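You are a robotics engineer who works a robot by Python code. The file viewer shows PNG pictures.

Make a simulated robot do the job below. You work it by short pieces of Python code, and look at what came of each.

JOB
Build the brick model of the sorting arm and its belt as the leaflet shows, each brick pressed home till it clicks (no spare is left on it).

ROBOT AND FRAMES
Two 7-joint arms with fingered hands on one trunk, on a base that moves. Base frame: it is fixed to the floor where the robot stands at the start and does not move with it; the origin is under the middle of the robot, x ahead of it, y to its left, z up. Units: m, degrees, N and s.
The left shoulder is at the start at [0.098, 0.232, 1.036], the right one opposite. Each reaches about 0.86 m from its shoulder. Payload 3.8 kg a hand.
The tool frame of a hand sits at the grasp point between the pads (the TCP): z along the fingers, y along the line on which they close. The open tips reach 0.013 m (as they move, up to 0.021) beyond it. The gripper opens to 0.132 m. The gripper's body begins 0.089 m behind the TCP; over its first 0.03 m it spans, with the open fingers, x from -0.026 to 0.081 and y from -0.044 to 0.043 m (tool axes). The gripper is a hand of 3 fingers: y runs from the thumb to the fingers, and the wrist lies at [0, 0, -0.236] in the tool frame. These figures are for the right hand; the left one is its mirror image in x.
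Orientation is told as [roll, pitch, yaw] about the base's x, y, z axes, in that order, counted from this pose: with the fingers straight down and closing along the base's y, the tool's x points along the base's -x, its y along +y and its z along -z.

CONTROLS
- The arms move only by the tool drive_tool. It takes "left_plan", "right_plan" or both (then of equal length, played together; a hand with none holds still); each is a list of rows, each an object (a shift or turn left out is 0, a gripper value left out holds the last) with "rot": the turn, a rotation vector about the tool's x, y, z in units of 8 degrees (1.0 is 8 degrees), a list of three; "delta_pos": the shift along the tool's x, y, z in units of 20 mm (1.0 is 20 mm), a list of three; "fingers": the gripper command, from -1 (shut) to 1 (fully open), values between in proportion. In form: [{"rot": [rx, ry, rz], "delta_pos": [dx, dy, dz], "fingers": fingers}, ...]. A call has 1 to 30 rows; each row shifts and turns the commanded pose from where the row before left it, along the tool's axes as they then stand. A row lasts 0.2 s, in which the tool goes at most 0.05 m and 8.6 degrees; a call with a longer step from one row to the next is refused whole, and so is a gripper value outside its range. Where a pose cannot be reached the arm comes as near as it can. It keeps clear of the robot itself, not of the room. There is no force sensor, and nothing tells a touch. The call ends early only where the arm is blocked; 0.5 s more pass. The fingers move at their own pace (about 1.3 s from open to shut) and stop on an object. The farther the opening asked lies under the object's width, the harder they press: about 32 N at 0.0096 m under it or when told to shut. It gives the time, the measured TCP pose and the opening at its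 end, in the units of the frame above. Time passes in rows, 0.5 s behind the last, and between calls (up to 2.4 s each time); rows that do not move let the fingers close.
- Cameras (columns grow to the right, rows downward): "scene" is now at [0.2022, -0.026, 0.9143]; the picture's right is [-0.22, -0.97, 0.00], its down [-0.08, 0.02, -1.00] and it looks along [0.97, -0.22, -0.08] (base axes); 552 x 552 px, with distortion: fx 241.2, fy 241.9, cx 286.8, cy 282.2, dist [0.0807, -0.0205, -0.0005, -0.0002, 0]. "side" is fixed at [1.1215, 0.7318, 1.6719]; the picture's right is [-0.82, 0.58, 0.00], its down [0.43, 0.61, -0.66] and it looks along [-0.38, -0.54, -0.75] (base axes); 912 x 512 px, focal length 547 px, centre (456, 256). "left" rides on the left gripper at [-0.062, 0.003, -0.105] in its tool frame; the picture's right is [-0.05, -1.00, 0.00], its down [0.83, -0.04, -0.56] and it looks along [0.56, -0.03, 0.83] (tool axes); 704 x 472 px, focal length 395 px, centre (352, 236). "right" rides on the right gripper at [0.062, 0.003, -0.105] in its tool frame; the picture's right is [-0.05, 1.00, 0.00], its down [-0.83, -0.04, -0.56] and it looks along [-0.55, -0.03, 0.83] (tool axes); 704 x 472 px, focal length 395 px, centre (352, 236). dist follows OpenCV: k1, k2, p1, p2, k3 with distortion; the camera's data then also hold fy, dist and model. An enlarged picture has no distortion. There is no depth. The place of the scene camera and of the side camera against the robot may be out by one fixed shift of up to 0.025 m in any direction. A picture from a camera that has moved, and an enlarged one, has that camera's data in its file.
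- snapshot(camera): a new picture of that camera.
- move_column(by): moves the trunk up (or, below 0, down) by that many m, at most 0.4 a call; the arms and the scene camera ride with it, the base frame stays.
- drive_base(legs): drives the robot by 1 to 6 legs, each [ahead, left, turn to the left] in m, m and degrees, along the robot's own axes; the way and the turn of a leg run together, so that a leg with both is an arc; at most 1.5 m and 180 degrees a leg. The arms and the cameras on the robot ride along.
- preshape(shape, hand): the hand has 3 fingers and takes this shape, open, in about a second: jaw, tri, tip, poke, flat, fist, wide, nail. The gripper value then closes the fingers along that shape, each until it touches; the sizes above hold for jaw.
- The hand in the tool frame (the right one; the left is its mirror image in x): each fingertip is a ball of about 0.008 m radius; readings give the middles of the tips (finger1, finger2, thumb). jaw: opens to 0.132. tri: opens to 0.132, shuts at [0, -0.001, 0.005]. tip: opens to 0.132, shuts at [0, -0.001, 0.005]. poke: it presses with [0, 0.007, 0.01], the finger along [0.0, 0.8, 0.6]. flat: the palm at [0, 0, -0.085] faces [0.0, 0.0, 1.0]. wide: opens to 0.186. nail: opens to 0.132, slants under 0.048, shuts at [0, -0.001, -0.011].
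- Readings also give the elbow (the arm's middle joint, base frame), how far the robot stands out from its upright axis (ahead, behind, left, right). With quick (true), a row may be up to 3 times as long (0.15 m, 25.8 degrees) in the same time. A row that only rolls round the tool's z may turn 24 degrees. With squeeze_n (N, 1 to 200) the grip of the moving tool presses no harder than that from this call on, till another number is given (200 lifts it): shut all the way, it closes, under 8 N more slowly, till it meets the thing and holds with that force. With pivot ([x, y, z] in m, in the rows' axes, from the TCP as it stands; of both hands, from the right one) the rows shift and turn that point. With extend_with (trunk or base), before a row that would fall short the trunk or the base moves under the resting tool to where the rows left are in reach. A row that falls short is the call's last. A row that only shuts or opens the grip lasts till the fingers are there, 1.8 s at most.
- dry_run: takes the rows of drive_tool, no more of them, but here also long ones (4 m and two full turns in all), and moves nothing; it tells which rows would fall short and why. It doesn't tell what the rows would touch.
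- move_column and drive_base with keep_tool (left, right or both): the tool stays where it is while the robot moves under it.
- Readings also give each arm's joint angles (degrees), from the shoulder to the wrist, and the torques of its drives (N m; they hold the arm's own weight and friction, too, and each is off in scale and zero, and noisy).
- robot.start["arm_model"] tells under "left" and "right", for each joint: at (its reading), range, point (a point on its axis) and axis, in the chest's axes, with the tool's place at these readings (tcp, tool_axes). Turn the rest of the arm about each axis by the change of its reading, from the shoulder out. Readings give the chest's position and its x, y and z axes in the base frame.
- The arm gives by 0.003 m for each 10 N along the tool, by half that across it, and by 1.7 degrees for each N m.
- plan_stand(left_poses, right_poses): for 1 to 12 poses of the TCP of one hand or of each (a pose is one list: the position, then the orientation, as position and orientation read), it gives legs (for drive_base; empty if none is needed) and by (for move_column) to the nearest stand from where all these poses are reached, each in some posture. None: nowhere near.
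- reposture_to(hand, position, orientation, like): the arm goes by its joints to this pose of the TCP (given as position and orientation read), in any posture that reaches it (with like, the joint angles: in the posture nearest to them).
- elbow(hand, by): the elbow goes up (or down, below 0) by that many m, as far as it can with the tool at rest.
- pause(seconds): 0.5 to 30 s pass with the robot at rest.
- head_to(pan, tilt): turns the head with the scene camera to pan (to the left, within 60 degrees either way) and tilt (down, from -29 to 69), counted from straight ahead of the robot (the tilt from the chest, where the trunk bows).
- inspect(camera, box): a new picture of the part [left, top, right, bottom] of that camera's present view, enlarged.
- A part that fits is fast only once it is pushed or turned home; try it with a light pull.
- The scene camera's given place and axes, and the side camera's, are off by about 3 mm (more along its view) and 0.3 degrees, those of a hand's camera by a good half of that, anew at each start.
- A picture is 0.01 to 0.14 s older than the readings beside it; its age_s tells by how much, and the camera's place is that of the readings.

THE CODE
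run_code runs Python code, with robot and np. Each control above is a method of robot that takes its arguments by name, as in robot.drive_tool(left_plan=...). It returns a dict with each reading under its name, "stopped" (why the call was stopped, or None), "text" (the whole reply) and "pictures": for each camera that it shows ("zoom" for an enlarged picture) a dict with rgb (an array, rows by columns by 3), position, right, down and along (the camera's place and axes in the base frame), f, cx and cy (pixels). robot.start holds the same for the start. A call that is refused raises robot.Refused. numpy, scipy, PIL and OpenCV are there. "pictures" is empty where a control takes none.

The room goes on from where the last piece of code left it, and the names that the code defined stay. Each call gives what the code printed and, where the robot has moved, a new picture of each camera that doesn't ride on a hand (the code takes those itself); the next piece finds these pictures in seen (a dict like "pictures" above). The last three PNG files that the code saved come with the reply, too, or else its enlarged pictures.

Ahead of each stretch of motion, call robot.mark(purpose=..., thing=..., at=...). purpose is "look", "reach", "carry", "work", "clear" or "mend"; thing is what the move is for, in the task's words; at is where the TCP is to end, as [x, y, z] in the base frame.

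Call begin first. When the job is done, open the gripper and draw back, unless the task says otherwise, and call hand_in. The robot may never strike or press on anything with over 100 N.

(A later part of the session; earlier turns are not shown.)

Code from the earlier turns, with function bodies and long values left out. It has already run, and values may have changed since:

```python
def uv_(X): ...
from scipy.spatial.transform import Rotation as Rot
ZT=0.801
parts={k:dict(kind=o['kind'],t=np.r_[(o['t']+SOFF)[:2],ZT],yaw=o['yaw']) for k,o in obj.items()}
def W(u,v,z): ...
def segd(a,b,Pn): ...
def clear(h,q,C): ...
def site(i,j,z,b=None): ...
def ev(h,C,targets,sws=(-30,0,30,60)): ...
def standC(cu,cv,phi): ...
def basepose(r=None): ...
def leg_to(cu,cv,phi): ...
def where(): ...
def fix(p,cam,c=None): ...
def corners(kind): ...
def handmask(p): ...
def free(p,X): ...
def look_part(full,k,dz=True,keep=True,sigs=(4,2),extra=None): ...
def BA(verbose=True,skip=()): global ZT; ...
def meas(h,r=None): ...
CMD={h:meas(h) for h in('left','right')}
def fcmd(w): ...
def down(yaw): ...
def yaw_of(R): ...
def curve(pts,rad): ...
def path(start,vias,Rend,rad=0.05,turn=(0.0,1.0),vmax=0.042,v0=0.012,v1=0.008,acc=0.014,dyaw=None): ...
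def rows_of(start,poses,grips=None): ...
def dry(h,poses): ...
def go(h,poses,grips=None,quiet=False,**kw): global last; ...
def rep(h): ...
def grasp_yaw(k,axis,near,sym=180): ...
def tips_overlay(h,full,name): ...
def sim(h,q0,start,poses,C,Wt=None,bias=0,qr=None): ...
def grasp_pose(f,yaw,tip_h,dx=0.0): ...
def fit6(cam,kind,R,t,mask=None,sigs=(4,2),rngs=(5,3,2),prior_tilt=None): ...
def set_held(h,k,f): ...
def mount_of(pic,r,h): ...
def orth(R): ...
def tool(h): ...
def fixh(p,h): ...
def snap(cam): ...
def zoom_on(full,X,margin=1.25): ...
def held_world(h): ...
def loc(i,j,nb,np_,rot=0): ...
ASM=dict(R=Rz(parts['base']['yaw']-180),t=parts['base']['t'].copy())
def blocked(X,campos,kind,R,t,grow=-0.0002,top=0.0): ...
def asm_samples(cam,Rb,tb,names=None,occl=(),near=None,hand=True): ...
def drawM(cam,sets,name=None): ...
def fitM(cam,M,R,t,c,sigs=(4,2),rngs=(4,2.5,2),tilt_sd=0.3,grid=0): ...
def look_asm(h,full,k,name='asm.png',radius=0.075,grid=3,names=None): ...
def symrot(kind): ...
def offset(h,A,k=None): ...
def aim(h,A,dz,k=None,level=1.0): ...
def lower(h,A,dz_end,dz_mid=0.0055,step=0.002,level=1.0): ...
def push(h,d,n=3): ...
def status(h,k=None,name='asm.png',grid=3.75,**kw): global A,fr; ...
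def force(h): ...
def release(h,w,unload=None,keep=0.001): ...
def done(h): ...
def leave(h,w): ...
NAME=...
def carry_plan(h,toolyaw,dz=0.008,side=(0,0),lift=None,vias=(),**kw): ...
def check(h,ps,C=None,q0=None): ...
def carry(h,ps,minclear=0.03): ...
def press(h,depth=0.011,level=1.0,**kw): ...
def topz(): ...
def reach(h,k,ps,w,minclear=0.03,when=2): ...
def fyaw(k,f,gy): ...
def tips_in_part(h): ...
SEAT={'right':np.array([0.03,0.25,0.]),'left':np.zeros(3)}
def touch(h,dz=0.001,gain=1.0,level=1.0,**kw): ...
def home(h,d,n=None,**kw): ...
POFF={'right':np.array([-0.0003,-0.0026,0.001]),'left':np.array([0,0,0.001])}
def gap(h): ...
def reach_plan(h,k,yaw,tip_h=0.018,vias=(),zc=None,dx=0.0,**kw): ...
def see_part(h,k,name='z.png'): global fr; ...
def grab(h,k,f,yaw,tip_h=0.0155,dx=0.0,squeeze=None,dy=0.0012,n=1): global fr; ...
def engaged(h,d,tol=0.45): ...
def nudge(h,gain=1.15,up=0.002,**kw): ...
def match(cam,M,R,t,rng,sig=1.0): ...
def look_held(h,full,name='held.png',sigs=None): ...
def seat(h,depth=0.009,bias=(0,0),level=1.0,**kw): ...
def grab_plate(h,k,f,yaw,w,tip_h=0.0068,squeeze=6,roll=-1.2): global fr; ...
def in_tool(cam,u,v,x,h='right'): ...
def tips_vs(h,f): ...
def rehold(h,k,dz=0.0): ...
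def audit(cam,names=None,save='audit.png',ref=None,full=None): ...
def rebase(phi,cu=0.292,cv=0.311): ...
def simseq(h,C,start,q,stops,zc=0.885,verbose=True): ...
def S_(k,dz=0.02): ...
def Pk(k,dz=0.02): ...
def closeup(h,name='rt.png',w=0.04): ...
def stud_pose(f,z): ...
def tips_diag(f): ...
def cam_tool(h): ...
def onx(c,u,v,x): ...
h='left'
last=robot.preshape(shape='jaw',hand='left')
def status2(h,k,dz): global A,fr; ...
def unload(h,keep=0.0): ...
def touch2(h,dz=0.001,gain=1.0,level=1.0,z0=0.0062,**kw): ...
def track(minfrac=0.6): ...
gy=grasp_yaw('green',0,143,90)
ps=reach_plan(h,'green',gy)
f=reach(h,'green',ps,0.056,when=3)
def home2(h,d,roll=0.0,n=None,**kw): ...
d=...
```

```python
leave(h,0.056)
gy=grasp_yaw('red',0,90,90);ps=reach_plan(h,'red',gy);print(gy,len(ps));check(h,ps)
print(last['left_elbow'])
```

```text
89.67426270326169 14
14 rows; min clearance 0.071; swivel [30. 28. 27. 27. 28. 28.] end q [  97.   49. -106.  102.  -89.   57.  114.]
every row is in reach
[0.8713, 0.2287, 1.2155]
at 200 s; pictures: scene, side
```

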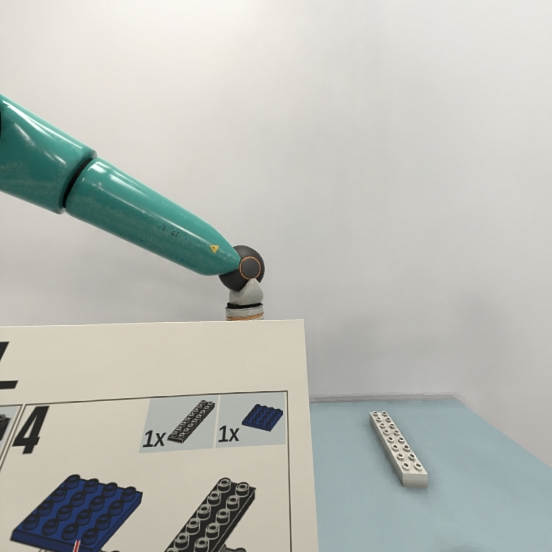

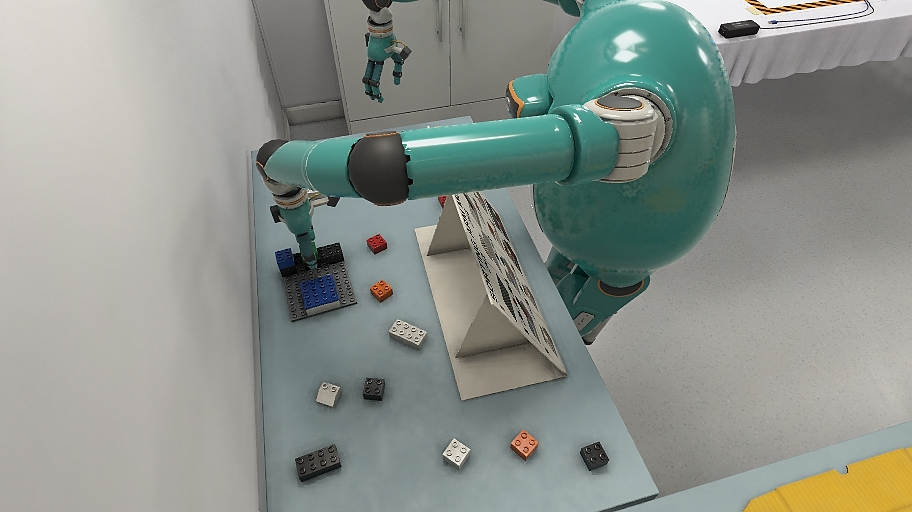

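```python
robot.mark(purpose='reach',thing=NAME['red'],at=list(map(float,ps[-1][0])))
p0=tool(h)[0].copy()
last=robot.elbow(hand='left',by=0.05);print(last['stopped'],last['left_elbow'],last['left_joint angles'],(meas(h)[0]-p0).round(4),(meas(h)[0]-CMD[h][0]).round(4))
CMD[h]=meas(h)
ps=reach_plan(h,'red',gy)
f=reach(h,'red',ps,0.056,when=3);track()
```

```text
None [0.8473, 0.1889, 1.2626] [107.5, 42.1, -131.1, 71.3, -46.0, 47.3, 145.5] [-0.0006 -0.0006 -0.0005] [-0.0001  0.0014 -0.0016]
14 rows; min clearance 0.073; swivel [53. 51. 49. 49. 50. 50.] end q [ 112.   41. -130.  100.  -72.   39.  110.]
every row is in reach
t 204.6 stopped None | pos [ 0.7956 -0.0138  0.8249] err mm [ 0.9 -1.   0.1] rot err [ 0.1   0.5  -0.27] width 0.0557
   q [110.3, 42.8, -126.2, 100.4, -74.5, 42.1, 109.6] swivel 47 leaflet clearance 0.074 chest z 1.18 tips [[-0.0118, 0.0358, 0.0048], [0.0122, 0.0367, 0.0047], [-0.0001, -0.0372, 0.0044]]
seen red [ 0.4 -1.2 -0.5] yaw -0.18 rms 0.43 frac 0.98 in tool [ 0.7 -1.  23.9]
track: base [0.9447 0.0015 0.8004] yaw -105.29 frac 0.99
at 205 s; pictures: scene, side, z.png
```

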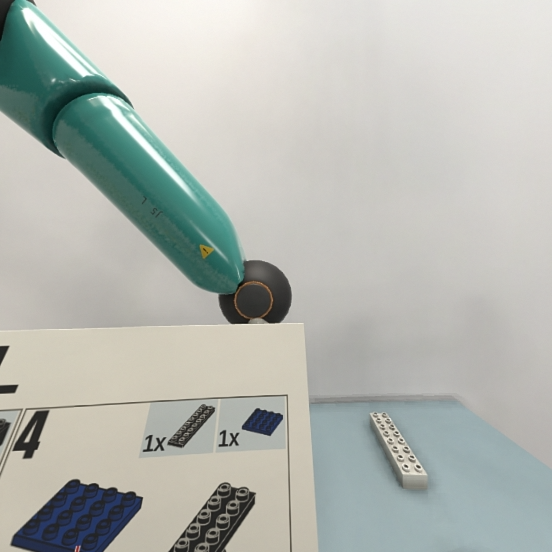

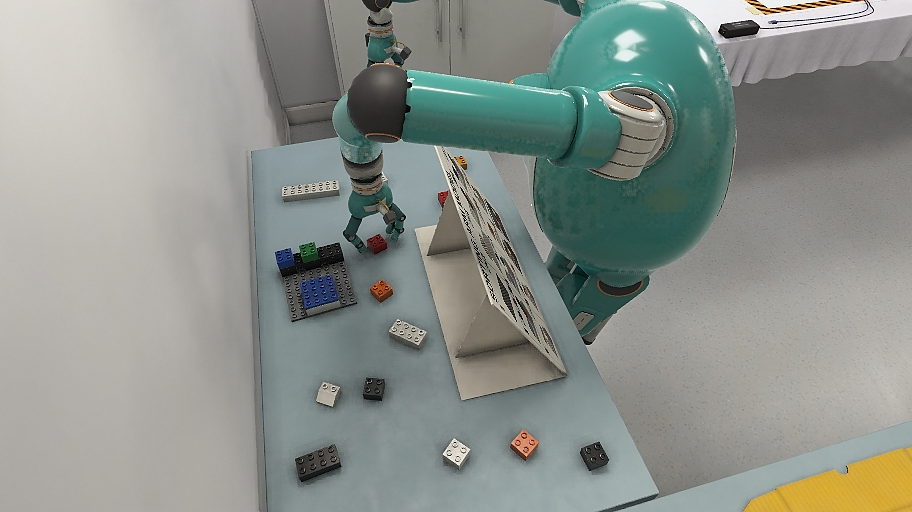

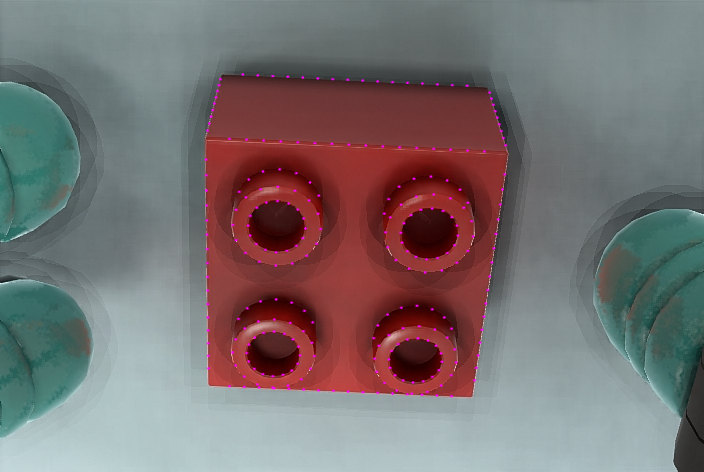

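```python
grab(h,'red',f,fyaw('red',f,gy))
d,e=carry(h,carry_plan(h,165,dz=0.0085))
```

```text
t 206.6 stopped None | pos [ 0.7963 -0.0122  0.8225] err mm [1.9 1.3 1. ] rot err [-0.04  0.34 -0.49] width 0.0271
   q [110.2, 42.3, -126.6, 100.4, -75.4, 41.6, 110.6] swivel 47 leaflet clearance 0.072 chest z 1.18 tips [[-0.012, 0.0226, 0.0045], [0.0117, 0.0231, 0.005], [0.0003, -0.0192, 0.003]]
held red in tool mm [-0.4  1.6 20. ] lean deg [-0.39  1.89] yaw 90.84 rms 0.39 frac 0.95
tips [[20.6, -11.1, 16.3], [20.8, 12.6, 15.6], [-21.4, 0.5, 16.3]]
13 rows; min clearance 0.071; swivel [47. 47. 48. 51. 52. 52.] end q [ 113.   45. -131.   85.  -54.   45.  159.]
every row is in reach
t 209.6 stopped None | pos [ 0.8866 -0.0318  0.8623] err mm [ 1.2 -0.5 -0.3] rot err [ 0.34  0.13 -0.43] width 0.0264
   q [113.1, 44.2, -131.7, 84.6, -53.3, 44.8, 158.0] swivel 53 leaflet clearance 0.127 chest z 1.18 tips [[-0.012, 0.0226, 0.0045], [0.0117, 0.0231, 0.005], [0.0003, -0.019, 0.0033]]
held red in tool mm [-0.4  1.7 20. ] lean deg [-0.56  1.51] yaw 90.74 rms 0.44 frac 0.98
model: shift [-0.14 -0.44  0.14 -0.   -0.23 -0.04] n 961 rms 0.34 frac 0.86
OFFSET mm [0.19 1.26 7.61] deg [-0.03  0.12 -0.24] | base at [9.429e-01 2.000e-04 8.021e-01] yaw -105.46
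at 210 s; pictures: scene, side, held.png, asm.png
```

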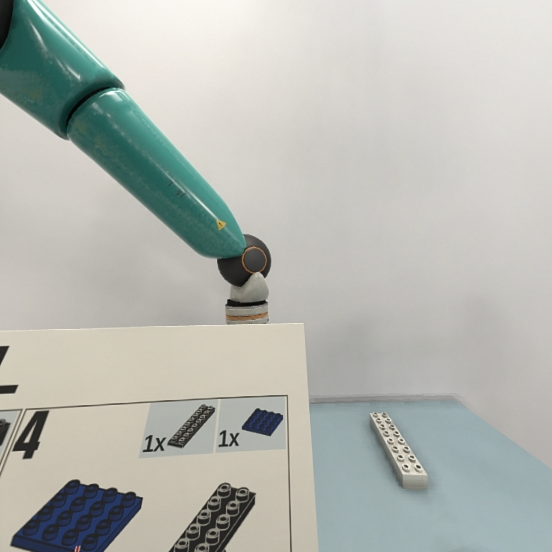

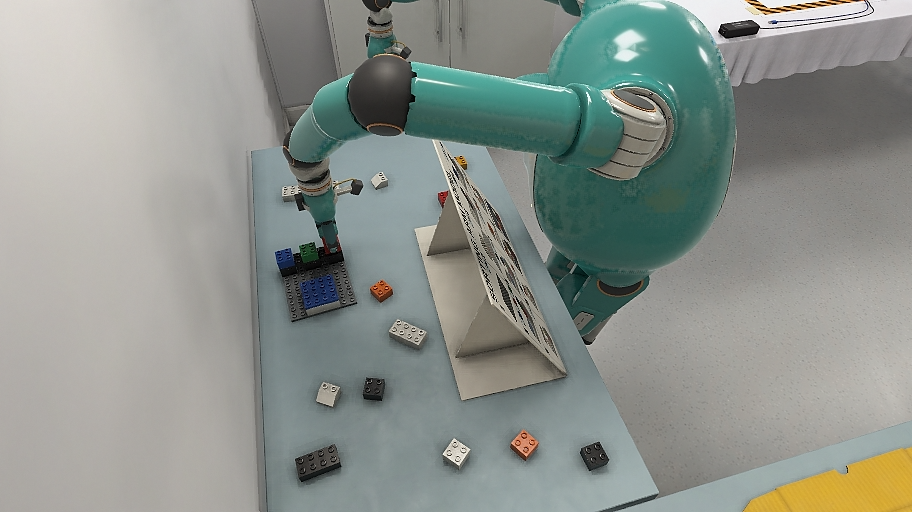

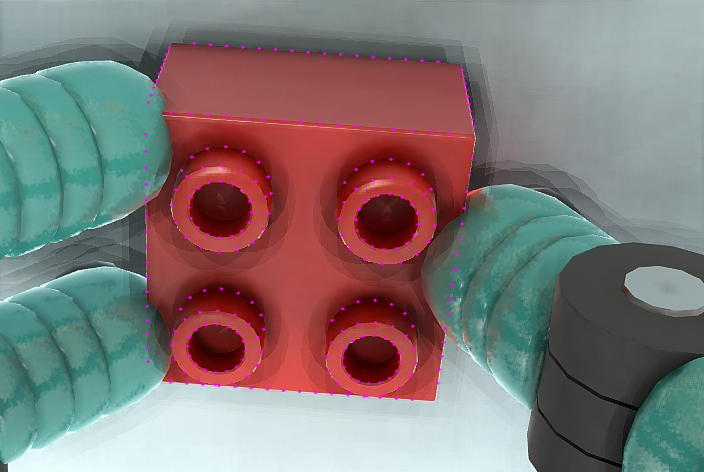

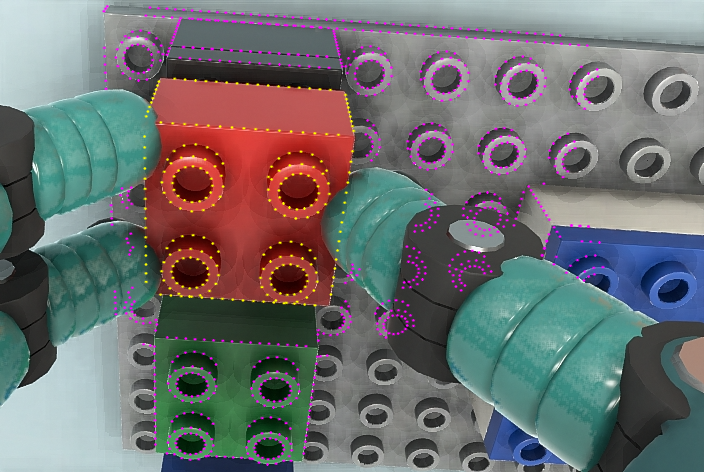

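```python
SEAT['left']=np.array([0.0,0.3,0.0])
d,e=touch2(h,dz=0.0005,gain=0.8)
if engaged(h,d): d,e=home2(h,0.015,roll=1.0)
```

```text
t 210.7 stopped None | pos [ 0.8863 -0.0306  0.8571] err mm [1.6 0.3 1.6] rot err [ 0.34  0.06 -0.66] width 0.0268
   q [112.7, 43.9, -131.9, 84.6, -53.6, 44.2, 158.3] swivel 53 leaflet clearance 0.126 chest z 1.1801 tips [[-0.012, 0.0226, 0.0045], [0.0117, 0.0231, 0.005], [0.0003, -0.019, 0.0033]]
held red in tool mm [-0.3  1.6 19.8] lean deg [-1.04  1.36] yaw 90.57 rms 0.35 frac 0.99
model: shift [-0.89  0.44  0.04 -0.08 -0.21  0.1 ] n 951 rms 0.38 frac 0.85
OFFSET mm [0.   0.25 3.19] deg [ 0.69 -0.1  -0.15] | base at [0.9434 0.001  0.8019] yaw -105.36
force on the world N [-0.3 -0.3 -3.2]
t 212.2 stopped None | pos [ 0.8862 -0.0304  0.852 ] err mm [ 1.5  0.5 11.5] rot err [ 0.17 -0.21 -0.06] width 0.0281
   q [111.8, 44.1, -132.0, 84.7, -53.9, 42.4, 158.6] swivel 53 leaflet clearance 0.125 chest z 1.1809 tips [[-0.012, 0.0226, 0.0045], [0.012, 0.0233, 0.0042], [-0.0006, -0.0193, 0.0028]]
held red in tool mm [-0.3  1.6 18.1] lean deg [-0.91  2.54] yaw 90.92 rms 0.44 frac 0.97
model: shift [-0.98  1.32  0.19 -0.07  0.01  0.17] n 950 rms 0.31 frac 0.85
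OFFSET mm [ 0.09  0.14 -0.21] deg [ 0.82 -0.34 -0.06] | base at [0.9443 0.001  0.8023] yaw -105.29
force on the world N [ -0.3  -4.2 -26.6]
[[20.5, -11.1, 14.7], [20.8, 12.9, 14.7], [-21.6, -0.4, 14.4]]
gap -0.49 mm (raw -0.21)
at 212 s; pictures: scene, side, asm.png
```

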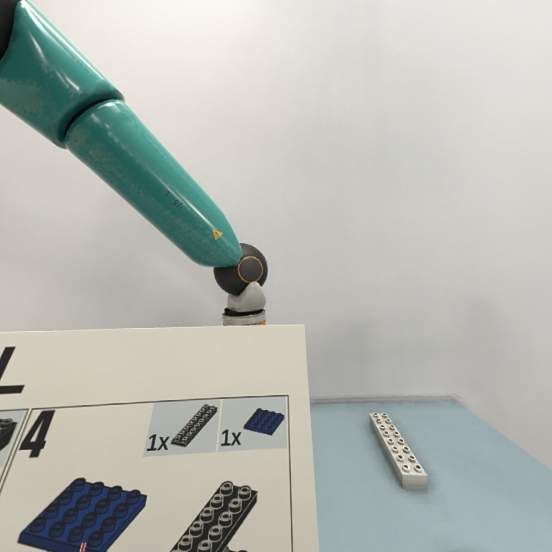

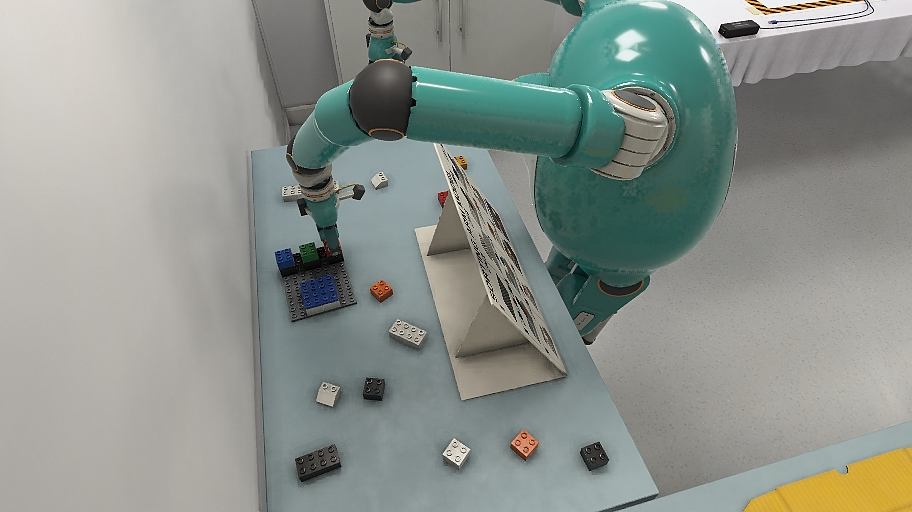

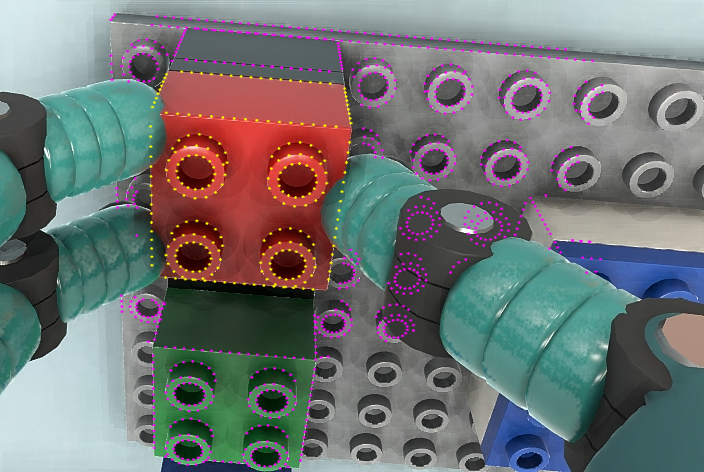

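```python
leave(h,0.056)
gy=grasp_yaw('k4',0,139,90);ps=reach_plan(h,'k4',gy)
f=reach(h,'k4',ps,0.056,when=3);track();r_=audit('side')
```

```text
13 rows; min clearance 0.097; swivel [53. 51. 48. 42. 51. 51.] end q [ 111.   87. -146.  103.  -74.   38.  113.]
every row is in reach
t 218.3 stopped None | pos [0.9686 0.2795 0.8268] err mm [-0.3  1.4  2. ] rot err [ 0.27  0.16 -0.41] width 0.0559
   q [96.6, 92.2, -125.8, 104.0, -81.0, 46.4, 115.4] swivel 41 leaflet clearance 0.087 chest z 1.1791 tips [[-0.0125, 0.0355, 0.0049], [0.0116, 0.0363, 0.0051], [0.0001, -0.0368, 0.0035]]
seen k4 [-0.3  0.3  0.3] yaw -0.38 rms 0.37 frac 0.98 in tool [-0.6  0.2 24.7]
track: base [0.945  0.001  0.7998] yaw -105.24 frac 0.84
base [0.945  0.0011 0.7999] yaw -105.24 rms 0.18 frac 0.74
  wA     height 0.15 mm, lean -0.43 0.17 deg, n 50, frac 1.00
  wB     height 0.32 mm, lean -0.28 0.05 deg, n 82, frac 0.27
  k3     height 0.86 mm, lean -0.04 -1.45 deg, n 59, frac 0.95
  k2     height 0.89 mm, lean -0.43 -1.54 deg, n 50, frac 0.86
  k1     height 0.88 mm, lean -0.17 -1.65 deg, n 52, frac 0.96
  kp     height 0.09 mm, lean 0.07 -0.08 deg, n 306, frac 0.93
  bp     height -0.08 mm, lean -0.09 -0.06 deg, n 782, frac 0.81
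  blue   height 0.28 mm, lean -0.04 -0.40 deg, n 277, frac 0.94
  green  height 0.26 mm, lean -0.15 -0.45 deg, n 248, frac 0.98
  red    height 0.19 mm, lean -0.10 -0.44 deg, n 248, frac 0.98
at 218 s; pictures: scene, side, z.png, audit.png
```

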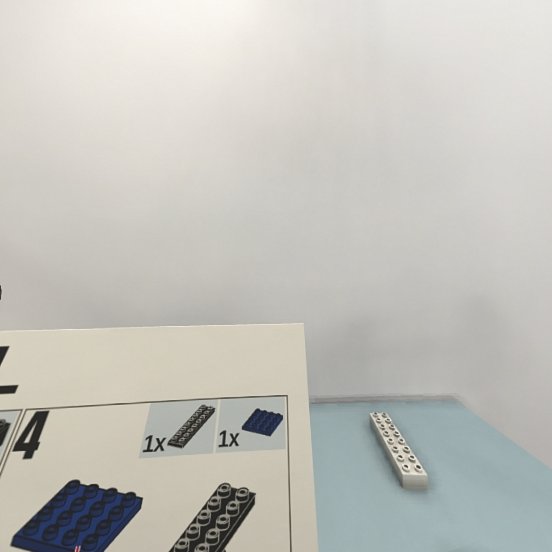

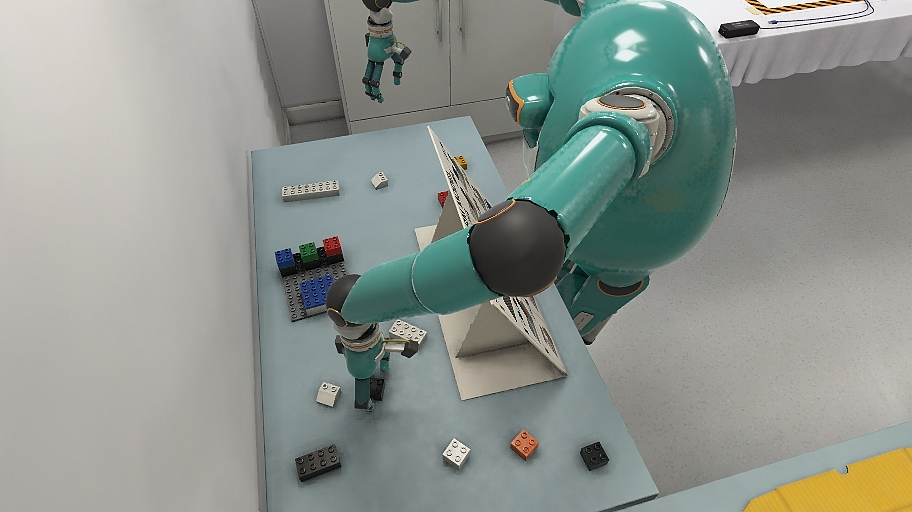

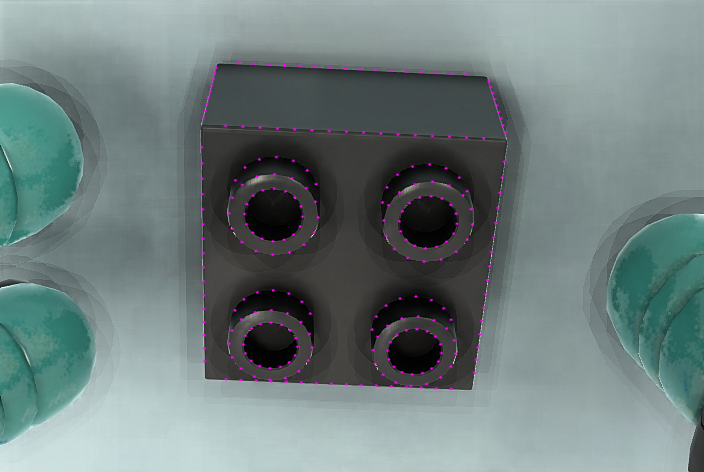

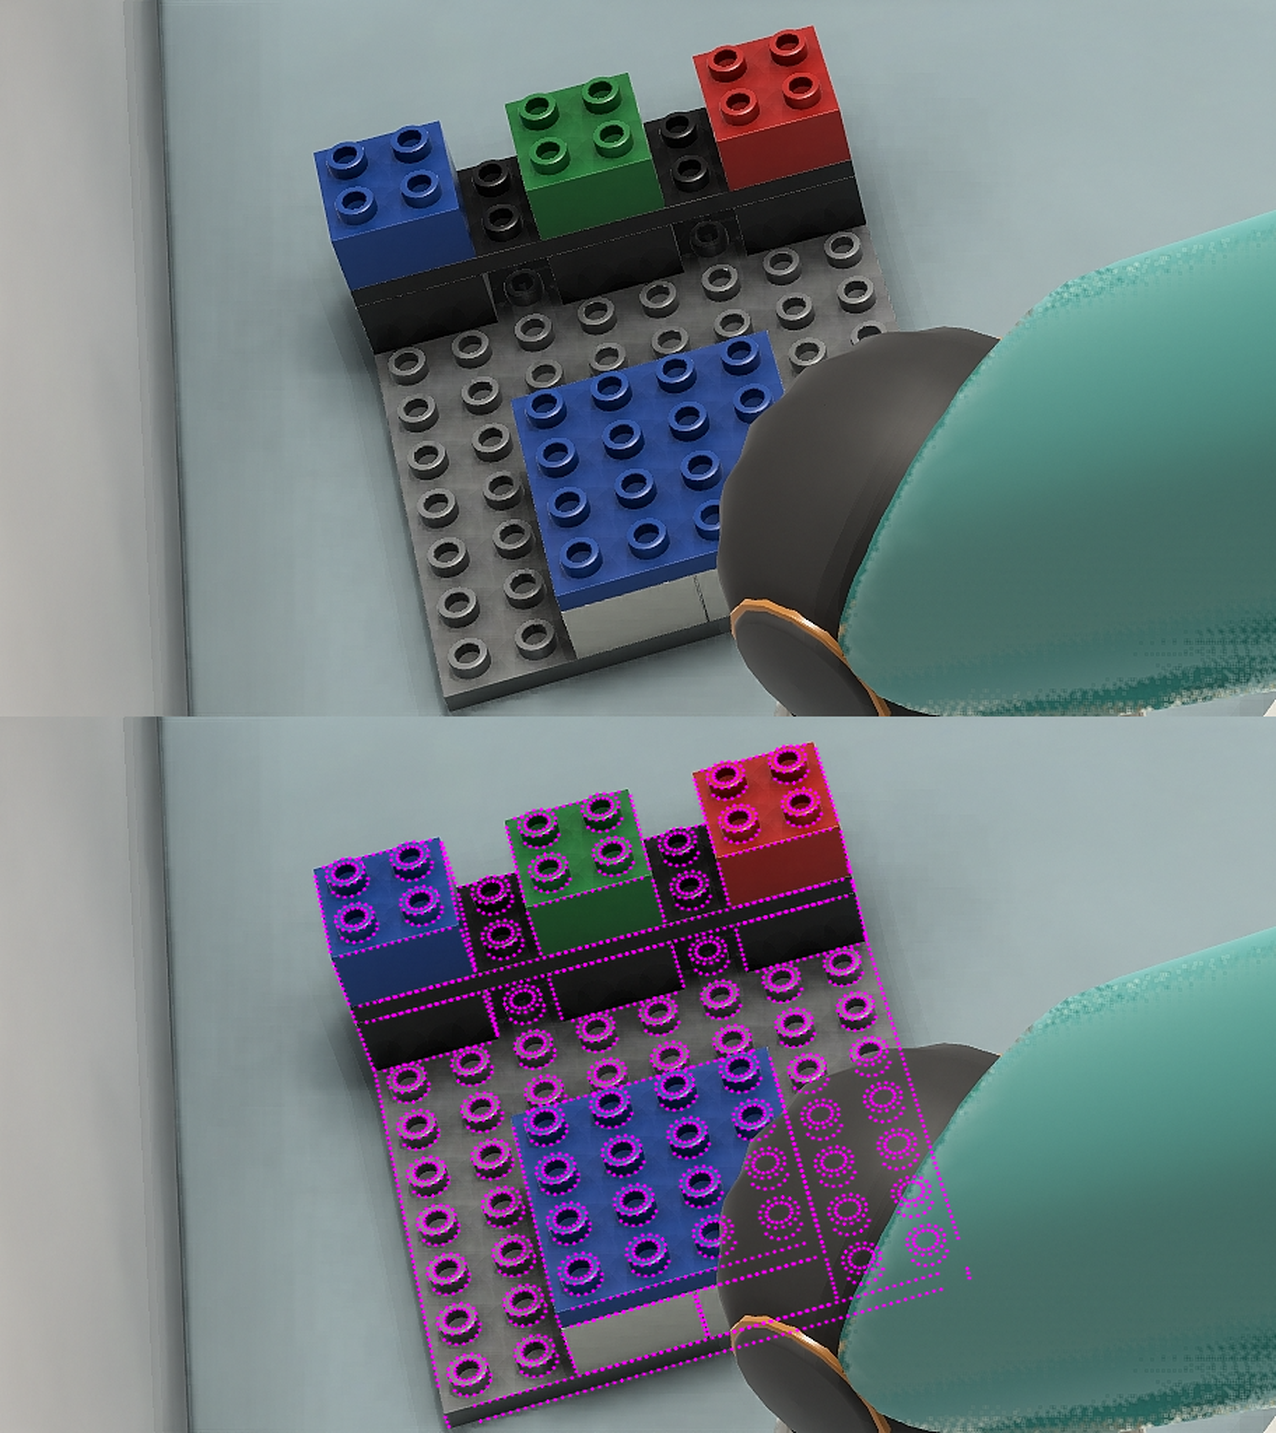

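```python
grab(h,'k4',f,fyaw('k4',f,gy))
d,e=carry(h,carry_plan(h,165,dz=0.0085,side=(0.001,-0.0007)))
```

```text
t 220.4 stopped None | pos [0.9683 0.2773 0.8224] err mm [ 0.9 -0.3  1.7] rot err [ 0.31  0.35 -0.29] width 0.0266
   q [96.0, 91.6, -125.8, 103.8, -81.3, 45.7, 115.8] swivel 42 leaflet clearance 0.086 chest z 1.1791 tips [[-0.0119, 0.0208, 0.0052], [0.012, 0.0208, 0.0056], [-0.0001, -0.0207, 0.0025]]
held k4 in tool mm [-0.3  0.1 19.4] lean deg [-0.49  1.48] yaw -179.48 rms 0.36 frac 0.99
tips [[11.3, 20.5, 14.8], [-12.6, 20.3, 14.2], [-0.2, -21.2, 16.4]]
13 rows; min clearance 0.088; swivel [40. 32. 34. 36. 36. 36.] end q [ 103.   48. -112.   72.  -64.   61.  155.]
every row is in reach
t 223.5 stopped None | pos [ 0.9323 -0.0479  0.8837] err mm [ 1.  -2.3  2.3] rot err [ 0.4   0.42 -0.42] width 0.0267
   q [101.6, 48.4, -110.0, 71.9, -65.4, 62.5, 154.6] swivel 34 leaflet clearance 0.096 chest z 1.1808 tips [[-0.0119, 0.0208, 0.0052], [0.012, 0.0208, 0.0056], [-0.0001, -0.0207, 0.0025]]
held k4 in tool mm [-0.   0.  19.6] lean deg [-0.41  1.46] yaw -179.47 rms 0.40 frac 0.99
model: shift [ 0.56 -0.83  0.68 -0.11 -0.04 -0.06] n 1195 rms 0.28 frac 0.97
OFFSET mm [ 1.12  1.31 10.21] deg [-0.5   0.3  -0.37] | base at [9.433e-01 7.000e-04 8.029e-01] yaw -105.35
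at 224 s; pictures: scene, side, held.png, asm.png
```

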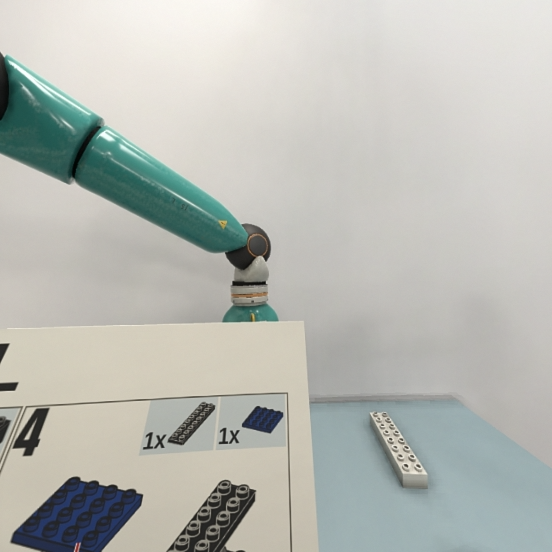

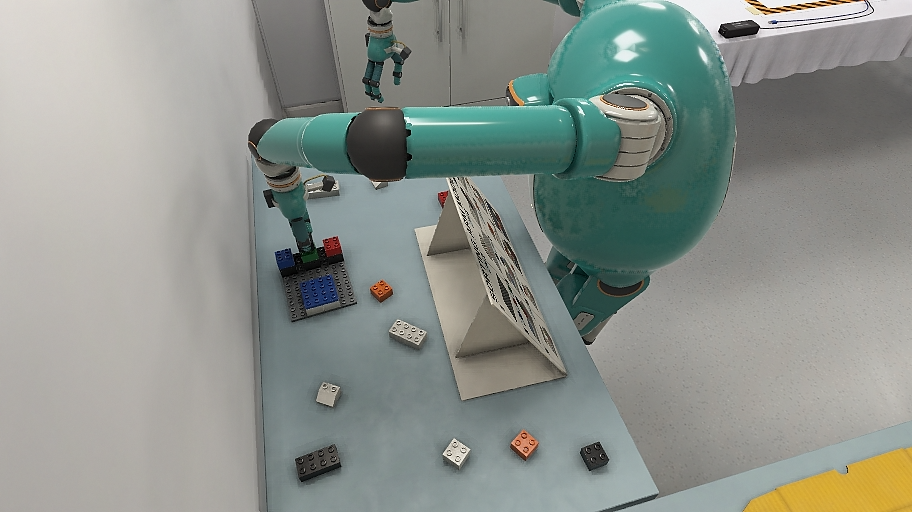

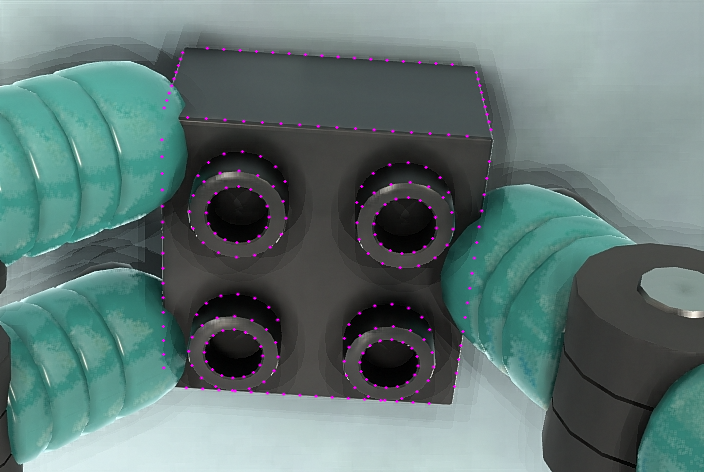

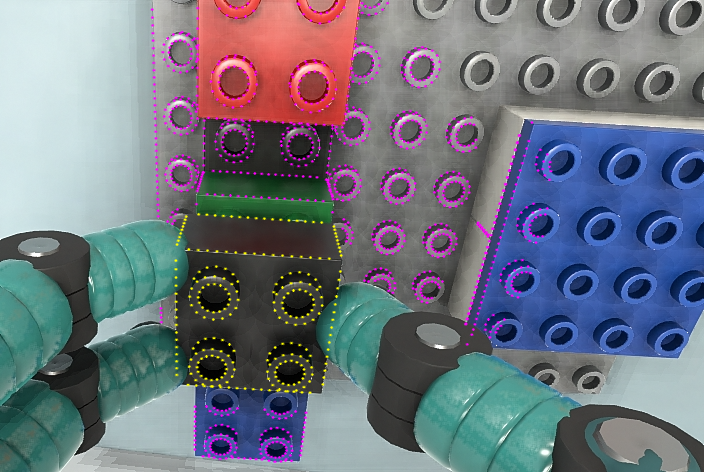

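```python
d,e=touch2(h,dz=0.0005,gain=0.75)
if engaged(h,d): d,e=home2(h,0.013,roll=1.0)
```

```text
t 224.7 stopped None | pos [ 0.9309 -0.0454  0.8751] err mm [ 0.2 -0.9  3.4] rot err [ 0.01  0.1  -0.38] width 0.0268
   q [101.1, 48.8, -110.5, 73.4, -66.6, 60.3, 156.1] swivel 34 leaflet clearance 0.095 chest z 1.1808 tips [[-0.0119, 0.0208, 0.0052], [0.012, 0.0208, 0.0056], [-0.0001, -0.0207, 0.0025]]
held k4 in tool mm [-0.  -0.1 19.3] lean deg [-0.29  1.7 ] yaw -179.48 rms 0.36 frac 0.98
model: shift [ 0.31  0.12 -1.22 -0.01 -0.04  0.02] n 1204 rms 0.28 frac 0.97
OFFSET mm [0.01 0.47 2.55] deg [ 0.22 -0.08  0.05] | base at [9.433e-01 3.000e-04 8.017e-01] yaw -105.33
force on the world N [ 1.2 -1.1 -7.1]
t 226.1 stopped None | pos [ 0.9301 -0.0448  0.8711] err mm [-0.6 -0.3 12.4] rot err [ 0.05 -0.12 -0.38] width 0.0286
   q [100.3, 49.0, -110.3, 73.4, -66.8, 59.1, 155.9] swivel 34 leaflet clearance 0.093 chest z 1.1805 tips [[-0.0119, 0.0208, 0.0052], [0.012, 0.0208, 0.0056], [-0.0001, -0.0207, 0.0025]]
held k4 in tool mm [-0.1 -0.1 17.8] lean deg [-0.22  2.12] yaw -179.31 rms 0.38 frac 0.96
model: shift [ 0.15 -0.36 -0.86 -0.05 -0.05 -0.05] n 1208 rms 0.27 frac 0.95
OFFSET mm [ 0.18  0.52 -0.56] deg [ 0.38 -0.51 -0.04] | base at [9.429e-01 6.000e-04 8.020e-01] yaw -105.40
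force on the world N [  2.1  -4.5 -24.6]
[[11.5, 20.6, 13.4], [-12.4, 20.3, 12.9], [0.2, -21.1, 14.5]]
gap -0.18 mm (raw -0.56)
at 226 s; pictures: scene, side, asm.png
```

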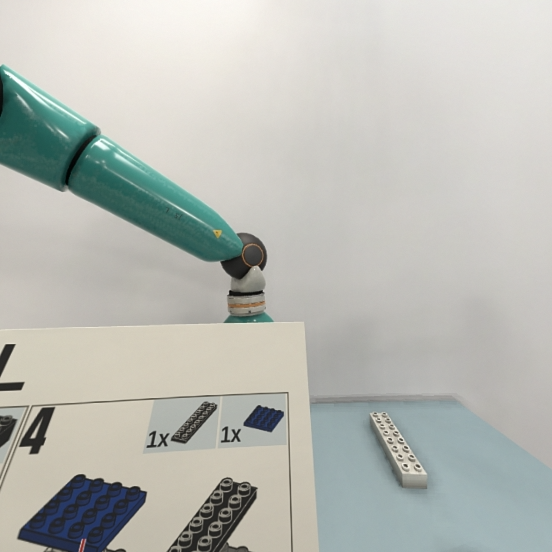

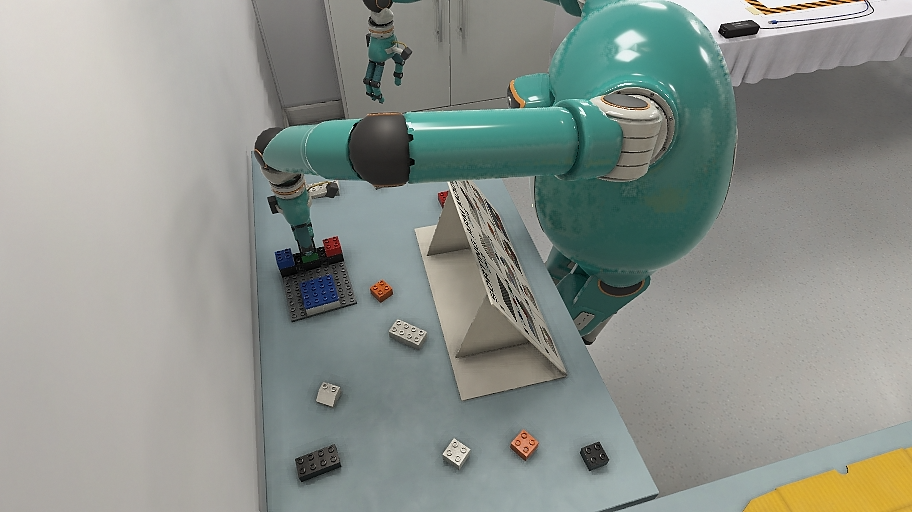

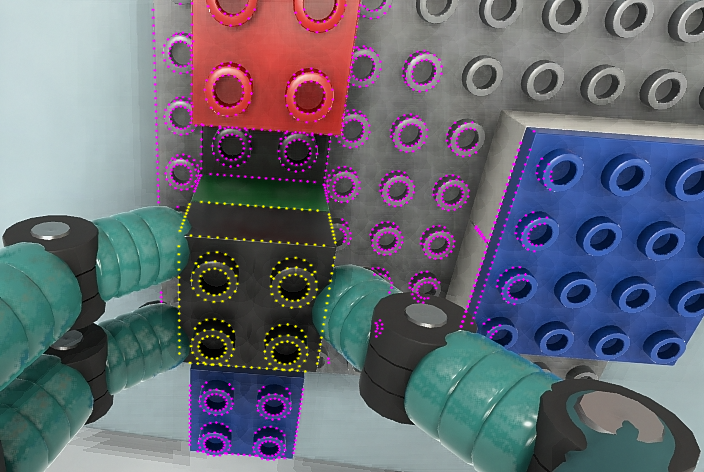

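```python
leave(h,0.056)
print(parts['wC']['kind'])
gy=grasp_yaw('wC',1,117,180);ps=reach_plan(h,'wC',gy)
f=reach(h,'wC',ps,0.056,when=3);track()
```

```text
(4, 2, 'b')
13 rows; min clearance 0.046; swivel [34. 33. 31. 31. 37. 37.] end q [  98.   87. -123.  123.  -99.   48.  126.]
every row is in reach
t 231.9 stopped None | pos [0.8633 0.2166 0.8277] err mm [ 1.  -1.5  2.9] rot err [ 0.04  0.13 -0.42] width 0.0554
   q [96.7, 86.2, -123.2, 122.6, -98.4, 47.9, 125.2] swivel 37 leaflet clearance 0.046 chest z 1.1818 tips [[-0.0127, 0.0361, 0.0052], [0.0121, 0.0343, 0.005], [-0.0002, -0.0371, 0.0039]]
seen wC [-0.1  0.1  0.8] yaw -0.13 rms 0.27 frac 0.97 in tool [-1.7 -0.4 24.5]
track: base [0.9451 0.001  0.7999] yaw -105.21 frac 0.99
at 232 s; pictures: scene, side, z.png
```

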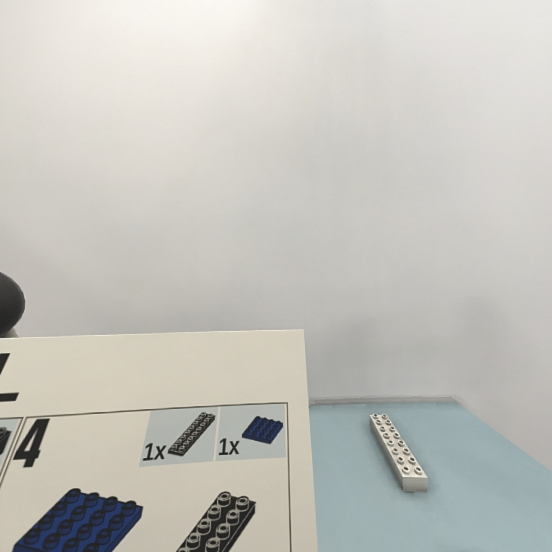

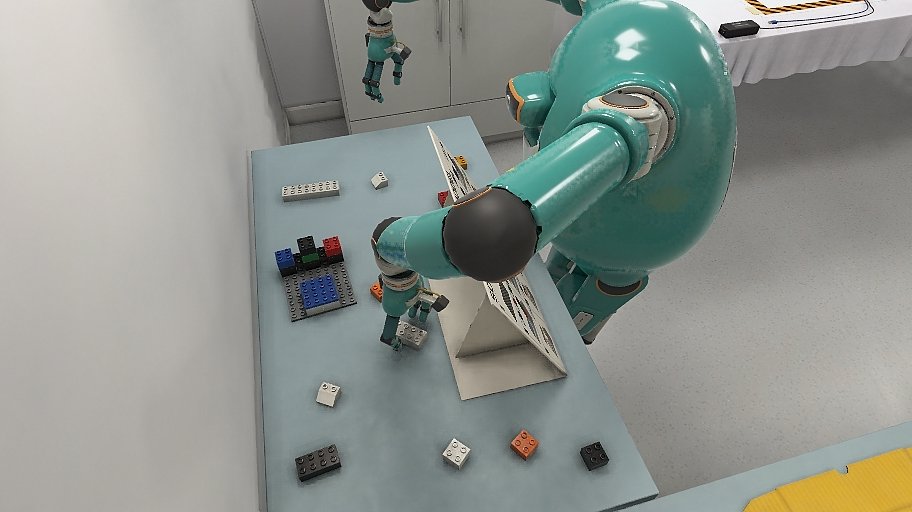

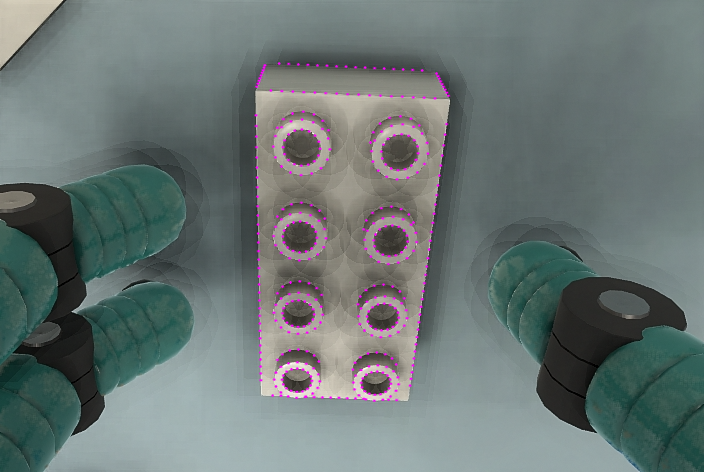

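```python
grab(h,'wC',f,fyaw('wC',f,gy),tip_h=0.016)
d,e=carry(h,carry_plan(h,75,dz=0.0085,lift=0.884))
```

```text
t 233.9 stopped None | pos [0.862  0.2187 0.8238] err mm [ 1.3 -0.6  2.5] rot err [ 0.06  0.28 -0.14] width 0.0275
   q [96.1, 86.0, -123.2, 122.6, -99.1, 47.5, 126.2] swivel 38 leaflet clearance 0.045 chest z 1.1818 tips [[-0.0122, 0.0214, 0.0054], [0.0118, 0.0219, 0.0048], [-0.0003, -0.0198, 0.0031]]
held wC in tool mm [ 0.3  0.5 20.2] lean deg [-0.66  1.61] yaw -179.28 rms 0.27 frac 0.98
tips [[12.1, 20.6, 15.5], [-11.9, 20.8, 15.8], [0.7, -20.8, 16.5]]
11 rows; min clearance 0.045; swivel [37. 32. 33. 33. 33.] end q [  97.   60. -110.   82.  -71.   61.   63.]
every row is in reach
t 236.5 stopped None | pos [0.9579 0.0443 0.8644] err mm [ 1.1 -2.4  1.7] rot err [-0.14  0.12 -0.3 ] width 0.0275
   q [98.4, 61.5, -110.0, 83.0, -71.0, 61.1, 63.1] swivel 33 leaflet clearance 0.093 chest z 1.1786 tips [[-0.0122, 0.0214, 0.0054], [0.0118, 0.0219, 0.0048], [-0.0003, -0.0198, 0.0031]]
held wC in tool mm [ 0.2  0.4 20. ] lean deg [-0.6   1.82] yaw -179.32 rms 0.24 frac 0.97
model: shift [-1.02  0.92  0.02  0.09 -0.14  0.09] n 1136 rms 0.36 frac 0.82
OFFSET mm [ 2.92  0.59 10.09] deg [-0.   -0.01 -0.39] | base at [0.9442 0.0012 0.8022] yaw -105.31
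at 237 s; pictures: scene, side, held.png, asm.png
```

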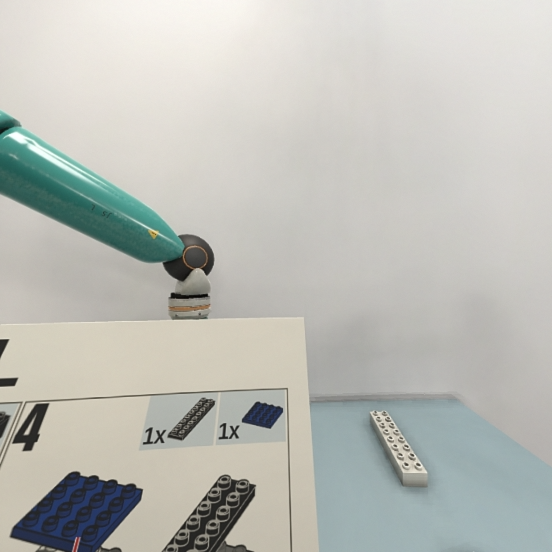

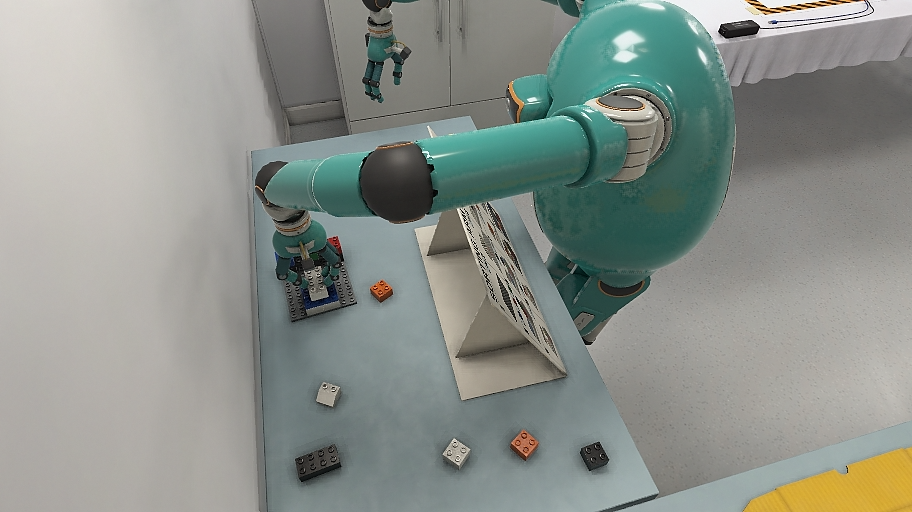

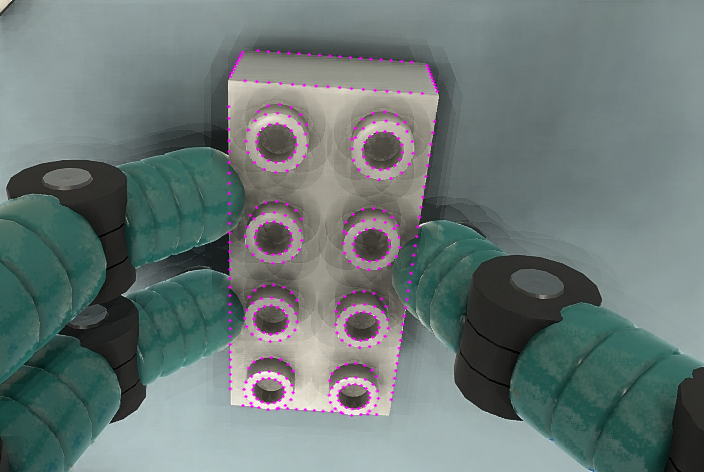

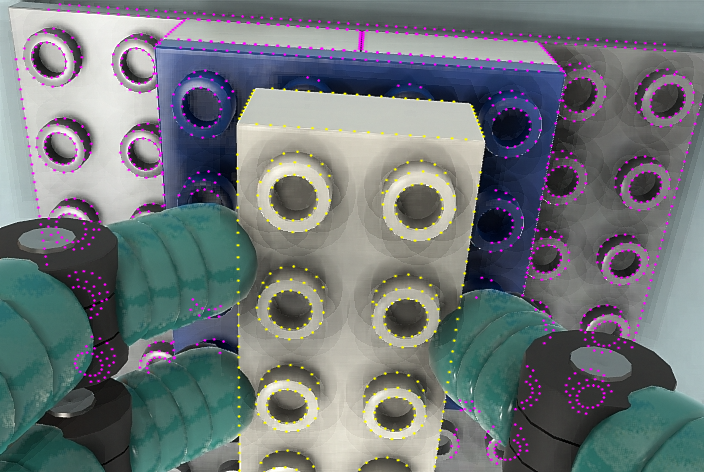

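```python
SEAT['left']=np.array([0.25,0.0,0.0])
d,e=touch2(h,dz=0.0008,gain=0.8)
if engaged(h,d): d,e=home2(h,0.015,roll=1.0)
```

```text
t 237.6 stopped None | pos [0.9573 0.048  0.858 ] err mm [ 0.4 -0.8  4.6] rot err [-0.17  0.03 -0.2 ] width 0.0275
   q [97.4, 60.5, -111.5, 82.1, -70.3, 59.4, 62.8] swivel 34 leaflet clearance 0.096 chest z 1.1819 tips [[-0.0122, 0.0214, 0.0054], [0.0118, 0.0219, 0.0048], [-0.0003, -0.0198, 0.0031]]
held wC in tool mm [ 0.2  0.4 19.7] lean deg [-0.71  1.89] yaw -179.31 rms 0.24 frac 0.97
model: shift [-0.45 -0.26  0.83  0.06  0.01  0.11] n 1116 rms 0.34 frac 0.80
OFFSET mm [0.   0.01 3.31] deg [ 0.23 -0.22 -0.01] | base at [0.9442 0.0017 0.803 ] yaw -105.20
force on the world N [ 0.4 -2.3 -8.3]
t 239.0 stopped None | pos [0.9589 0.048  0.8535] err mm [ 2.  -0.8 15.1] rot err [-0.07  0.01  0.  ] width 0.0284
   q [96.2, 59.6, -110.9, 79.9, -69.2, 60.0, 61.2] swivel 34 leaflet clearance 0.092 chest z 1.1812 tips [[-0.0118, 0.0217, 0.0052], [0.0118, 0.0219, 0.0048], [-0.0002, -0.0184, 0.0039]]
held wC in tool mm [ 0.1  1.2 18.2] lean deg [-0.69  2.39] yaw -179.19 rms 0.25 frac 0.96
model: shift [-1.05  0.45  0.77 -0.02  0.01  0.14] n 1082 rms 0.35 frac 0.79
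OFFSET mm [ 0.09  0.01 -0.02] deg [-0.09 -0.16  0.04] | base at [0.945  0.0021 0.8029] yaw -105.16
force on the world N [  1.4  -3.5 -26.9]
[[11.4, 20.1, 14.0], [-12.2, 20.0, 14.2], [0.4, -20.1, 13.5]]
gap -0.30 mm (raw -0.02)
at 239 s; pictures: scene, side, asm.png
```

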